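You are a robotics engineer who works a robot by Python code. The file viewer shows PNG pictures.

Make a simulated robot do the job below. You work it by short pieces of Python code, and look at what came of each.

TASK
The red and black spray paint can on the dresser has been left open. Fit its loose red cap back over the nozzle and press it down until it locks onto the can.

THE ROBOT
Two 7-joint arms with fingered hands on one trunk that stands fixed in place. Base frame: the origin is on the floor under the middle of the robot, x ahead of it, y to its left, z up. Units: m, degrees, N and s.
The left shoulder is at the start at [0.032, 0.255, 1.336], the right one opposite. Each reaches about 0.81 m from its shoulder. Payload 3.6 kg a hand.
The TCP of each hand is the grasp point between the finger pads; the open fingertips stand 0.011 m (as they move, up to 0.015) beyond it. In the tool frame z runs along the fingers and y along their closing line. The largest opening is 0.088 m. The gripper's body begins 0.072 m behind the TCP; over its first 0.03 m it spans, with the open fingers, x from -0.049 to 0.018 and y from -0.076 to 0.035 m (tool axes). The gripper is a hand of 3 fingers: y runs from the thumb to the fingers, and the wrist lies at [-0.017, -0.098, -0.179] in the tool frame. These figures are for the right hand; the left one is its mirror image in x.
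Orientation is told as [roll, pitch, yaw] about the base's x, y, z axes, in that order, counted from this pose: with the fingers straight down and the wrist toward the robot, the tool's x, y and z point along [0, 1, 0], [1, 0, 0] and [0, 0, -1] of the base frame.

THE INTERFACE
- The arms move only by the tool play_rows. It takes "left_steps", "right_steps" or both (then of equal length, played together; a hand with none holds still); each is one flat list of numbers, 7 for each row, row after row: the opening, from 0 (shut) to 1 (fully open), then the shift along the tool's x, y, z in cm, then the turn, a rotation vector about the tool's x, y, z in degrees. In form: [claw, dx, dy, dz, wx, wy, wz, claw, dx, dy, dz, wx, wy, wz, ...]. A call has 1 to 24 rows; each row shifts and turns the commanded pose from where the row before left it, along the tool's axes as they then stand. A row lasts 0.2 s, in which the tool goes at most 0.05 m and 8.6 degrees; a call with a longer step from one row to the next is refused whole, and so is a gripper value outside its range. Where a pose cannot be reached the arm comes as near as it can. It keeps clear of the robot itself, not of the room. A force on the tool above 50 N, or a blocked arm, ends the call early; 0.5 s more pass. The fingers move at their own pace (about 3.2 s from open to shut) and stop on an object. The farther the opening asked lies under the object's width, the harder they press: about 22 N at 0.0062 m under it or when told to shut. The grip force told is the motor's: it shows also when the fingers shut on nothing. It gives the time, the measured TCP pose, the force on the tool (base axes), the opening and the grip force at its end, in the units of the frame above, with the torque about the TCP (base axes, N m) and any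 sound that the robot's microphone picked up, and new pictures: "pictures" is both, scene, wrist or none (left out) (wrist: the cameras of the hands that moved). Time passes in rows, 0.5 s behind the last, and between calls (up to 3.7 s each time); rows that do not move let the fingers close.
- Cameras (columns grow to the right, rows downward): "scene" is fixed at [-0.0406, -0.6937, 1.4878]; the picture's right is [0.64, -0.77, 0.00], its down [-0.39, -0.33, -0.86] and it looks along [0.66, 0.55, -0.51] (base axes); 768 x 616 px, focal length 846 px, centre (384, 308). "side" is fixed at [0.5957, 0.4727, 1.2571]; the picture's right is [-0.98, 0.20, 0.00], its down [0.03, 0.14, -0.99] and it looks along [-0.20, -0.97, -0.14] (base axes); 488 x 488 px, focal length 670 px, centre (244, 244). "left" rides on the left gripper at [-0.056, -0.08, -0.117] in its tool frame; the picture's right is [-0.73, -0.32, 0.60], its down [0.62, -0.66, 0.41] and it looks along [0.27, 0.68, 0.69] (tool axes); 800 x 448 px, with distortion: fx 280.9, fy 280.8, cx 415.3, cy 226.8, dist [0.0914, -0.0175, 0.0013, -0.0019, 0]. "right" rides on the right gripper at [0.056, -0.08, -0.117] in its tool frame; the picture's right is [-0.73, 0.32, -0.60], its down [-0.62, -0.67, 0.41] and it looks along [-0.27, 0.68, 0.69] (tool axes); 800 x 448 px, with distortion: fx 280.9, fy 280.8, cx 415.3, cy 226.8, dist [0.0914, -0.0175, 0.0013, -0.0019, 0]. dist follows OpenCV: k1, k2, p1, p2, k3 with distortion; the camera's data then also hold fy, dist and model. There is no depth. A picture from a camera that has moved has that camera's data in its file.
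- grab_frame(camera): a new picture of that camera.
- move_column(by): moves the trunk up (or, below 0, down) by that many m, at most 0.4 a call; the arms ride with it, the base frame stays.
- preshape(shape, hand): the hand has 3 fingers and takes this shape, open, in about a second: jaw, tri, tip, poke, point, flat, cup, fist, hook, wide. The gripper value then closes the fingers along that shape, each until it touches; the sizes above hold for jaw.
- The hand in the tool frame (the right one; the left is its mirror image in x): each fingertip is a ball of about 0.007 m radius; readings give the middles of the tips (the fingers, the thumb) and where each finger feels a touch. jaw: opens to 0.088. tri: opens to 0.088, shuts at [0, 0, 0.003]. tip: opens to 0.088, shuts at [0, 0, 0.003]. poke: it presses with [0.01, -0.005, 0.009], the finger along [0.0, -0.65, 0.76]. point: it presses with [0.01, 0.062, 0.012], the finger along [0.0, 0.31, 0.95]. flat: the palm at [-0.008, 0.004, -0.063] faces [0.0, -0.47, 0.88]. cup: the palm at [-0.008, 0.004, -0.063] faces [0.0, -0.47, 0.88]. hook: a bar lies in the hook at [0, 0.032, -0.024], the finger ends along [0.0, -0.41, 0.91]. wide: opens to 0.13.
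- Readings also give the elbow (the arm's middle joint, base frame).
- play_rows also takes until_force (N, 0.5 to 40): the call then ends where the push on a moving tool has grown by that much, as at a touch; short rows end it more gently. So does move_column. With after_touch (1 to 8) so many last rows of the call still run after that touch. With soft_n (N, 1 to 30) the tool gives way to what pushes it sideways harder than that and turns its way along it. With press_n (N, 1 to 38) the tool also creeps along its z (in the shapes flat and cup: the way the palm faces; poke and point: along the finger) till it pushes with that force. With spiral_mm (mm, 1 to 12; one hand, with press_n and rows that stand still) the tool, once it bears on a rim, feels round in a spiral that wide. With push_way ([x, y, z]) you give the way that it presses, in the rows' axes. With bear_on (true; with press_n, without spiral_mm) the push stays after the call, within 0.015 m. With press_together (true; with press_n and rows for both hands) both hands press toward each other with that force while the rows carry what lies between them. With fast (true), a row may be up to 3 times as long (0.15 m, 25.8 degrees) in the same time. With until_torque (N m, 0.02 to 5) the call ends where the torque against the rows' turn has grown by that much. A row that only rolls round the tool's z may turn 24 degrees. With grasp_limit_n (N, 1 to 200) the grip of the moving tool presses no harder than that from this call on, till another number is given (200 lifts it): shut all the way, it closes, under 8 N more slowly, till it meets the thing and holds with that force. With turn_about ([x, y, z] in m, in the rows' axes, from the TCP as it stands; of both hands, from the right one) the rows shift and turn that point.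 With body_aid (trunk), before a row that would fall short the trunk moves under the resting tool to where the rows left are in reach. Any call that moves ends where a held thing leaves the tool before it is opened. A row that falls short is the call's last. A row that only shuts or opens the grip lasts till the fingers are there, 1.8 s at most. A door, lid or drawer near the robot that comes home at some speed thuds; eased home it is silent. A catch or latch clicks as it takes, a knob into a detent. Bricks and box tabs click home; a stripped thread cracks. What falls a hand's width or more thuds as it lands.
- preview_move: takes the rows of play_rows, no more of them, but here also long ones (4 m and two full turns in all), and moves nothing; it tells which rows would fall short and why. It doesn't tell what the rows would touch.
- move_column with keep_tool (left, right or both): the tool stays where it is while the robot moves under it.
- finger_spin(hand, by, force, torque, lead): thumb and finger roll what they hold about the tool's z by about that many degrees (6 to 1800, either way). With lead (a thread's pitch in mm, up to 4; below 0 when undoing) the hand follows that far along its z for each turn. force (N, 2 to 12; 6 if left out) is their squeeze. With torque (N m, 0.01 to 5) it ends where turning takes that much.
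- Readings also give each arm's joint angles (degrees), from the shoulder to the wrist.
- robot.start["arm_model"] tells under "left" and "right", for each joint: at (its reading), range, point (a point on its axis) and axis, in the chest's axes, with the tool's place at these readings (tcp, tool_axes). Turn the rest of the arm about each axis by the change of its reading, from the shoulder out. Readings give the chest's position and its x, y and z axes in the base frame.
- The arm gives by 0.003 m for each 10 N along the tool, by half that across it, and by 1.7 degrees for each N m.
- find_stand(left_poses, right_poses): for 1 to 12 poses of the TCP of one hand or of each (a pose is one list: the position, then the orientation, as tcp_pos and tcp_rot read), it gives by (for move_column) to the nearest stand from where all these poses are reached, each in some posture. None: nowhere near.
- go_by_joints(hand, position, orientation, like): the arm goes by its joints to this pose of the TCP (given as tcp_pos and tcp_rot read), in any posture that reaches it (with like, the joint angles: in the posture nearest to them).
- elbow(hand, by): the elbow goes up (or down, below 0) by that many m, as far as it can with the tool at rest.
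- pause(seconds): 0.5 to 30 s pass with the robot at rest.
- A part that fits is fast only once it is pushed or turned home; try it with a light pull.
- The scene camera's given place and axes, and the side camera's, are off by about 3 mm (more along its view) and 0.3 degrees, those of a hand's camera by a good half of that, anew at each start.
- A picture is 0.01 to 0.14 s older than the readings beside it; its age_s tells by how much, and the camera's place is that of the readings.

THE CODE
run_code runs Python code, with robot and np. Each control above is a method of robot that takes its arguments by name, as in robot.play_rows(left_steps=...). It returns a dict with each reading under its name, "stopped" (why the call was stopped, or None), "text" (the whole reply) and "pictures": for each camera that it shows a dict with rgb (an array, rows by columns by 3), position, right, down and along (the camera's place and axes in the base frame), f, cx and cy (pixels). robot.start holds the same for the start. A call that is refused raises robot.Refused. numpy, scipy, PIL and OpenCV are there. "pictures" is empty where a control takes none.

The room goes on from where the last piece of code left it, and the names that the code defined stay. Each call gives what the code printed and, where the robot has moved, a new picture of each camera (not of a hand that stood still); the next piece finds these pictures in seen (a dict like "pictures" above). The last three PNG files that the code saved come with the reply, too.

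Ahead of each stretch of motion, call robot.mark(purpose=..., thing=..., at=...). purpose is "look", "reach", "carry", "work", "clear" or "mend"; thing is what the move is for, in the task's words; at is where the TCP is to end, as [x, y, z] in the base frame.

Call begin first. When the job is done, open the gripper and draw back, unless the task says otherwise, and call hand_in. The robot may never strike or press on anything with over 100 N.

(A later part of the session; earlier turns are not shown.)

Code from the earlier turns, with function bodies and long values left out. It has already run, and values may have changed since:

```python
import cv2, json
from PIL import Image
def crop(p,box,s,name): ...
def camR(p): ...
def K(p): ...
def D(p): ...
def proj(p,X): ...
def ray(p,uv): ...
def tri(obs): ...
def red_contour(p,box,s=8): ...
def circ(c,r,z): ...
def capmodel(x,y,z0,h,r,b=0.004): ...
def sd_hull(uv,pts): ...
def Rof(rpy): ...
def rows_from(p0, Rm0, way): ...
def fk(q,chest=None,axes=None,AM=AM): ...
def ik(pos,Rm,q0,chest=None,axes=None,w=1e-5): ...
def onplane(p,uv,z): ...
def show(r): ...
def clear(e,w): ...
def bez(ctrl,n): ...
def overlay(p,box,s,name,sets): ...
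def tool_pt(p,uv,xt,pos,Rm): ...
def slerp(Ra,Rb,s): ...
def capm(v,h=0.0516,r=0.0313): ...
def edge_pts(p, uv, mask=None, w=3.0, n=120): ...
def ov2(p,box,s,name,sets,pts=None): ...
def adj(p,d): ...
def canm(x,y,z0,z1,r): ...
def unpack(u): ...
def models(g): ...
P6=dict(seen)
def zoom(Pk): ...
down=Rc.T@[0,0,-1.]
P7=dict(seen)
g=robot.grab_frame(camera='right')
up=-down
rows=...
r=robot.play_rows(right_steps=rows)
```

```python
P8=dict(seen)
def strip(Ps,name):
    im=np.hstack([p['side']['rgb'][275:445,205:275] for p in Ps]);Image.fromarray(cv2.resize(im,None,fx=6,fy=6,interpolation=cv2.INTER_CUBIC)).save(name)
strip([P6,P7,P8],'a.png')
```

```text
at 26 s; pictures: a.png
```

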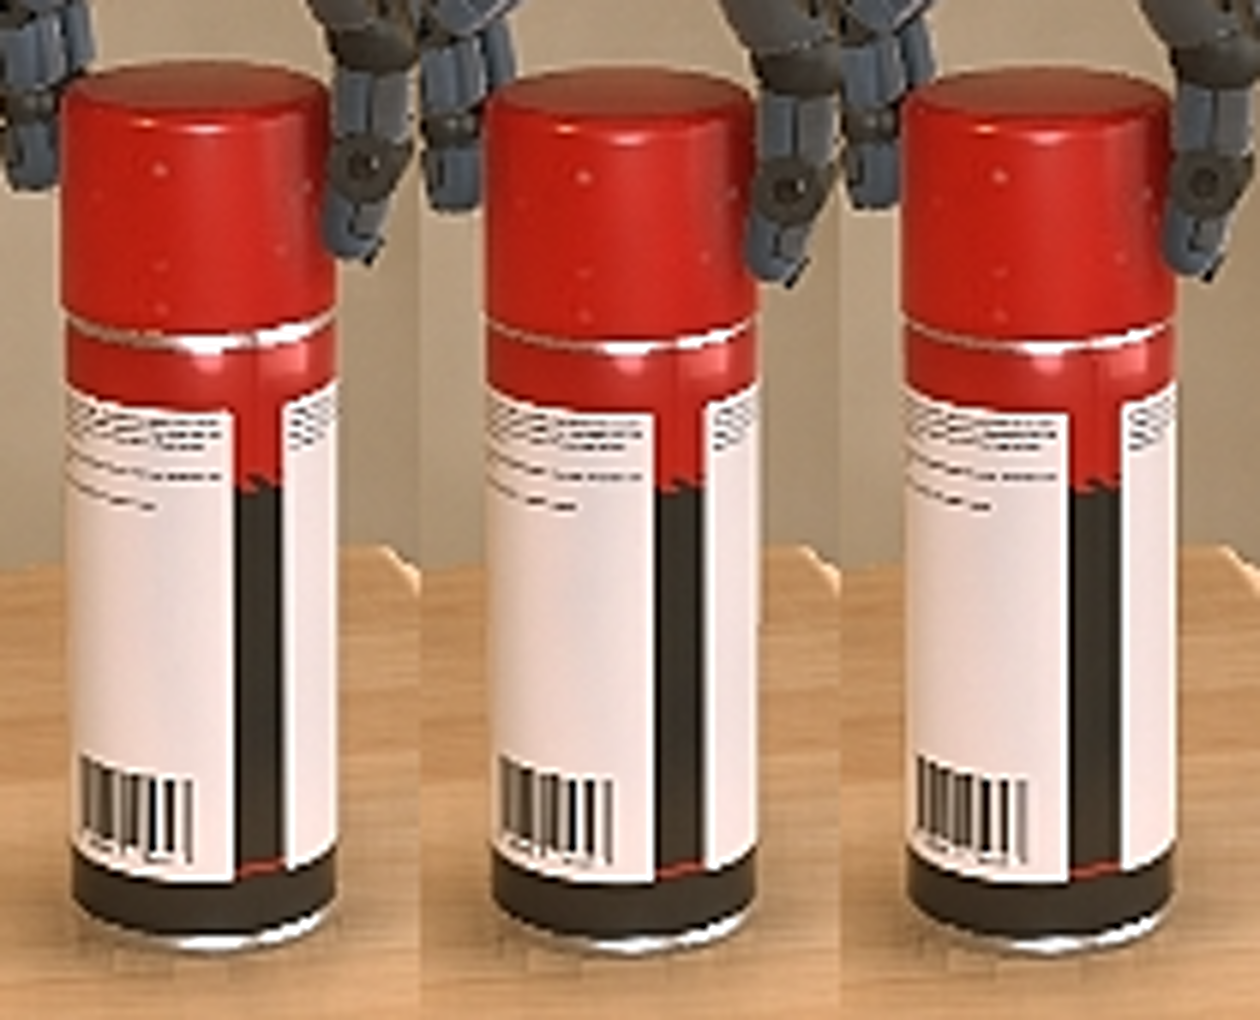

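```python
robot.mark(purpose='work',thing='red cap',at=[0.419,-0.4295,1.043])
rows=[]
for d in [0.2,0.2,0.2,0,0,0]: rows+=[0.5,*(up*d).tolist(),0,0,0]
r=robot.play_rows(right_steps=rows);show(r);last=r
P9=robot.grab_frame(camera='side')['pictures']
strip([P6,P8,P9],'a.png')
```

```text
clock: 27.0
right_tcp_pos: [0.4181, -0.4292, 1.0411]
right_tcp_rot: [-0.6, -9.5, -31.8]
right_force: [-0.6, -0.9, -3.5]
right_mean force: [0.1, -0.15, -3.66]
right_torque: [0.03, 0.01, 0.03]
right_grip_width: 0.0572
right_gripper_force: 22.7
right_shape: jaw
right_fingertips: [[0.0101, 0.0359, 0.0029], [-0.01, 0.0358, 0.0034], [-0.0011, -0.0382, 0.0021]]
right_touch: [[0.0085, 0.0309, 0.0035], [-0.0075, 0.0321, 0.0035], [-0.0015, -0.0342, 0.0037]]
right_joint angles: [118.7, 88.5, -121.8, 136.0, 38.2, -78.9, 86.5]
right_elbow: [0.0859, -0.5657, 1.234]
right joints allow a turn about the tool's z of: [90.0, -240.0]
trunk travel left (down, up): [-0.377, 0.38]
chest position: [0.0336, -0.0017, 1.2354]
chest axes: [[0.9969, 0.0001, -0.0786], [0.0, 1.0, 0.0015], [0.0786, -0.0015, 0.9969]]
at 27 s; pictures: scene, right, side, a.png
```

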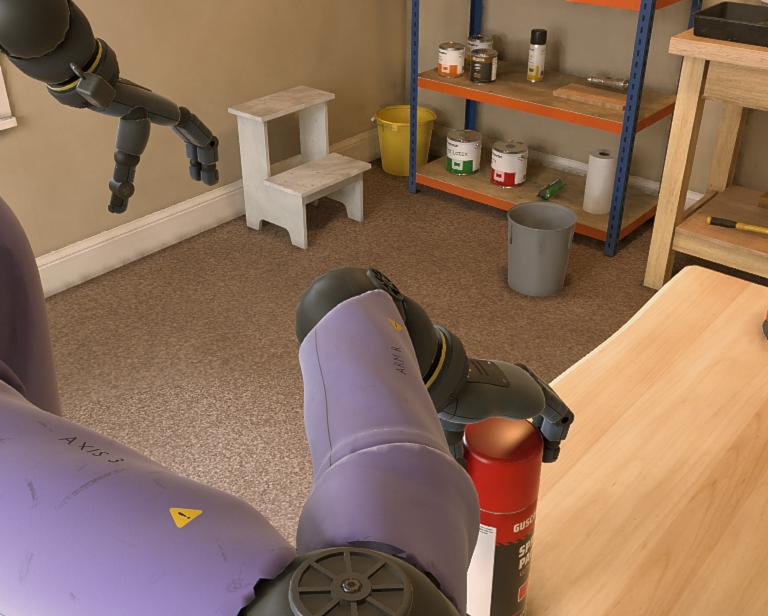

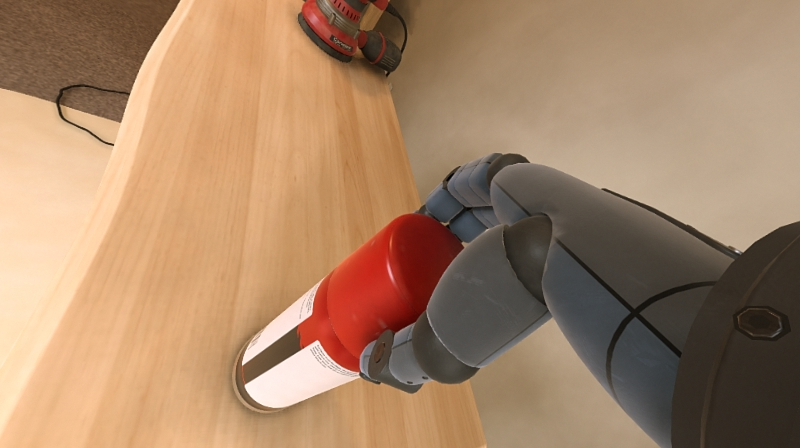

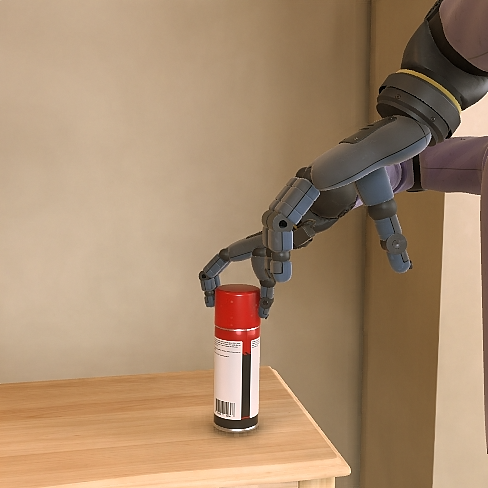

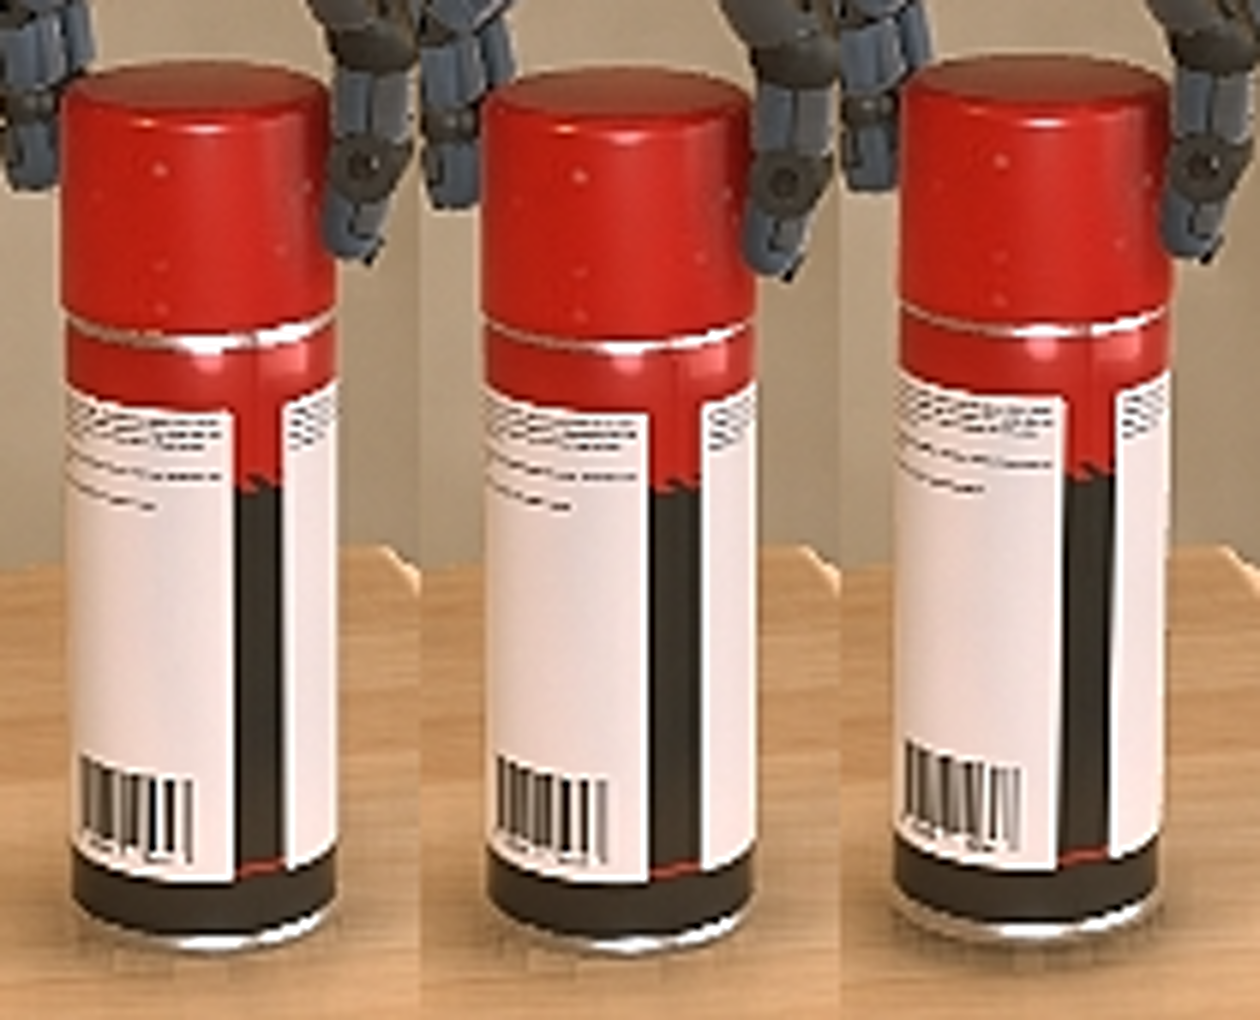

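```python
robot.mark(purpose='carry',thing='spray paint can',at=[0.419,-0.4294,1.038])
rows=[]
for d in [0.25,0.2,0.15,0,0]: rows+=[0.5,*(down*d).tolist(),0,0,0]
r=robot.play_rows(right_steps=rows);show(r);last=r
if r['right_mean force'][2]>-0.8:
    robot.mark(purpose='clear',thing='red cap',at=[0.419,-0.4294,1.158])
    rows=[1,0,0,0,0,0,0]
    for d in [0.6,1.5,2.3,2.7,2.5,1.7,0.7]: rows+=[1,*(up*d).tolist(),0,0,0]
    r=robot.play_rows(right_steps=rows);show(r);last=r
```

```text
clock: 28.2
right_tcp_pos: [0.4182, -0.4287, 1.0377]
right_tcp_rot: [-0.5, -9.6, -31.8]
right_force: [1.3, 0.7, 1.8]
right_mean force: [1.14, -0.36, 2.15]
right_torque: [-0.02, -0.01, -0.01]
right_grip_width: 0.0572
right_gripper_force: 22.1
right_shape: jaw
right_fingertips: [[0.0101, 0.0359, 0.0029], [-0.01, 0.0358, 0.0034], [-0.0025, -0.0381, 0.0015]]
right_touch: [[0.0085, 0.0313, 0.0028], [-0.0082, 0.0315, 0.0023], [-0.0022, -0.0339, 0.0033]]
right_joint angles: [118.1, 88.4, -122.0, 136.0, 37.4, -78.6, 87.0]
right_elbow: [0.0859, -0.5657, 1.234]
right joints allow a turn about the tool's z of: [90.0, -240.0]
trunk travel left (down, up): [-0.377, 0.38]
chest position: [0.0333, -0.0012, 1.2355]
chest axes: [[0.9969, 0.0001, -0.0783], [0.0, 1.0, 0.0011], [0.0783, -0.0011, 0.9969]]
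clock: 31.6
right_tcp_pos: [0.4172, -0.4287, 1.1549]
right_tcp_rot: [-0.5, -9.5, -31.8]
right_force: [-0.7, 0.4, 0.7]
right_torque: [0.0, 0.01, 0.0]
right_grip_width: 0.0821
right_gripper_force: 0.0
right_shape: jaw
right_fingertips: [[0.01, 0.0511, 0.0032], [-0.0096, 0.0506, 0.0025], [-0.0003, -0.0523, 0.0008]]
right_joint angles: [128.1, 86.8, -105.8, 134.0, 58.0, -91.3, 74.6]
right_elbow: [0.0929, -0.5631, 1.2535]
right joints allow a turn about the tool's z of: [100.0, -240.0]
trunk travel left (down, up): [-0.377, 0.38]
chest position: [0.0332, -0.0014, 1.2354]
chest axes: [[0.9969, 0.0001, -0.0783], [0.0, 1.0, 0.0013], [0.0783, -0.0013, 0.9969]]
at 32 s; pictures: scene, right, side
```

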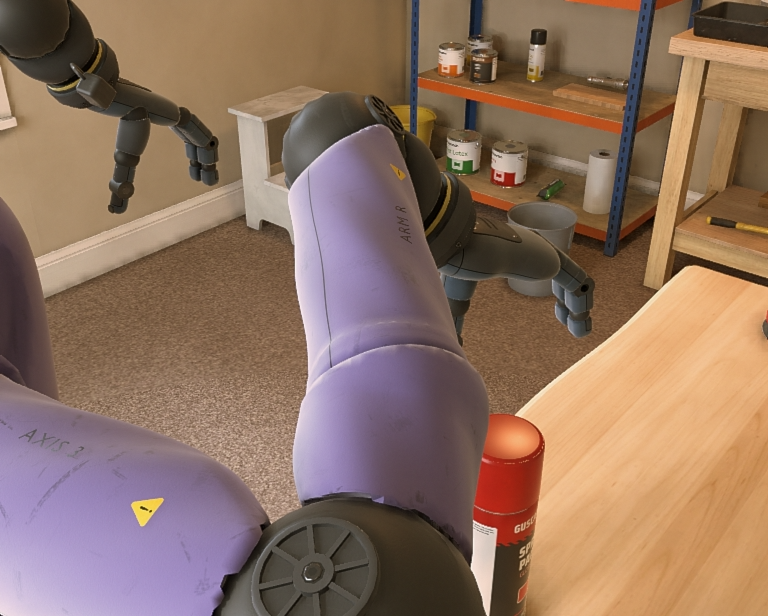

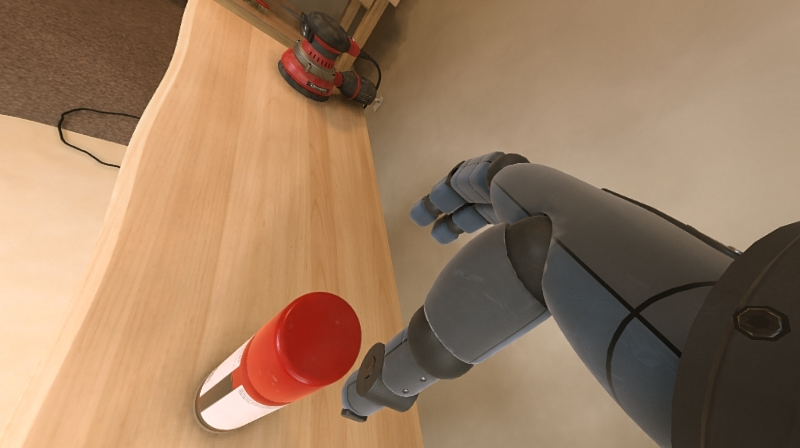

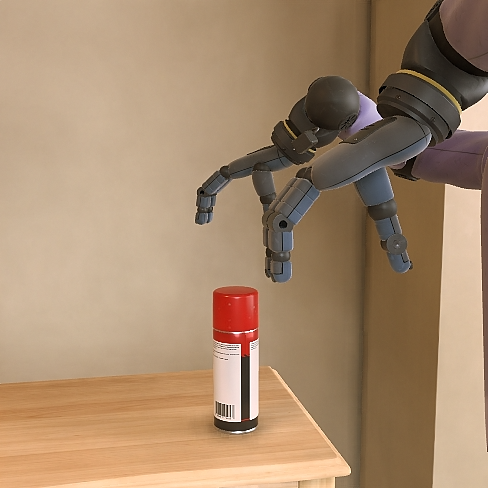

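```python
strip([P6,P8,dict(seen)],'a.png')
```

```text
at 32 s; pictures: a.png
```

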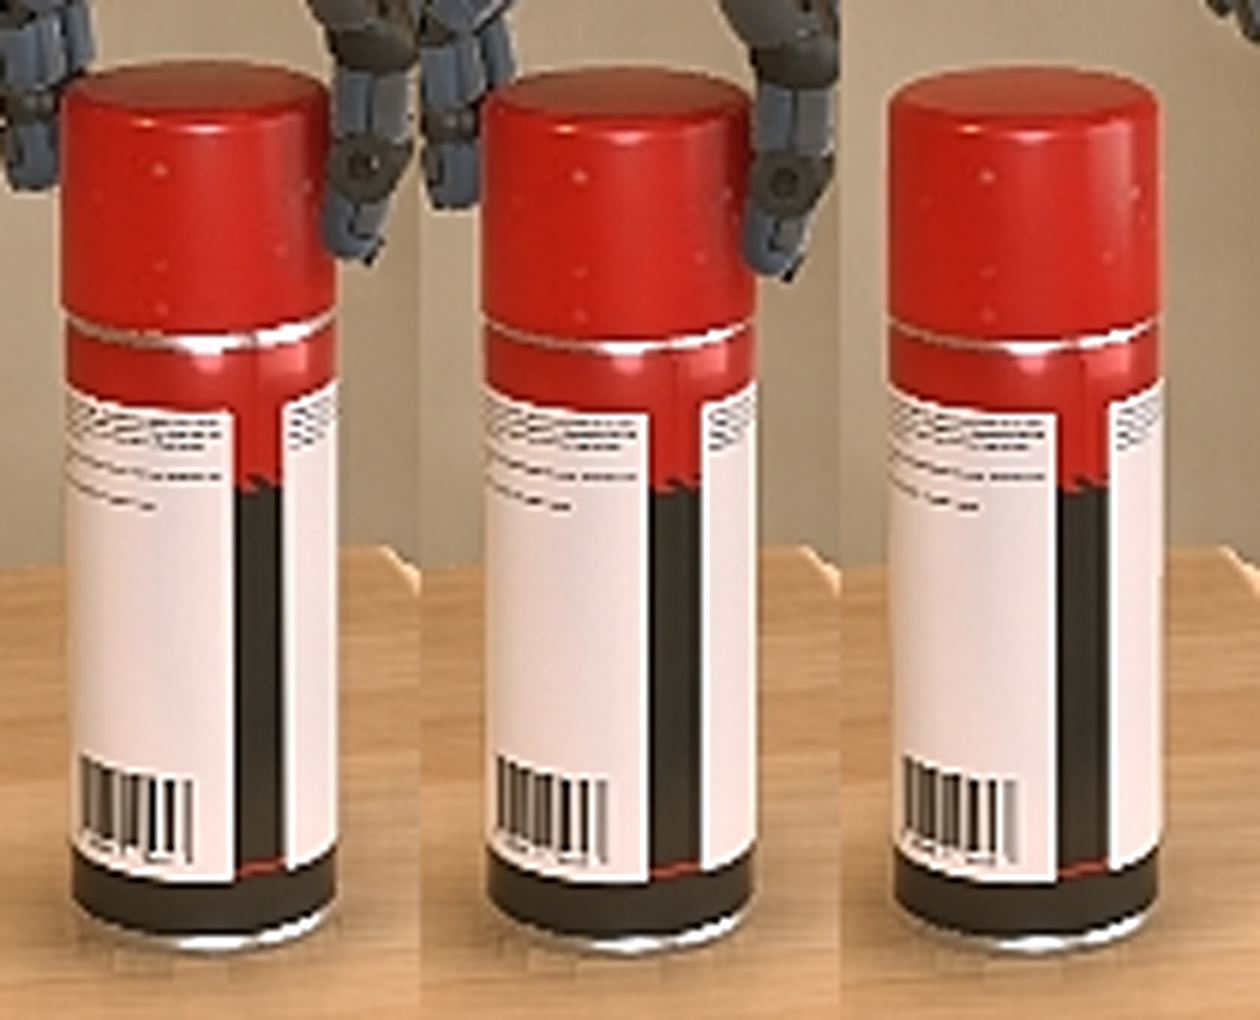

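Request:
hand_in()

```text
Handed in.
```

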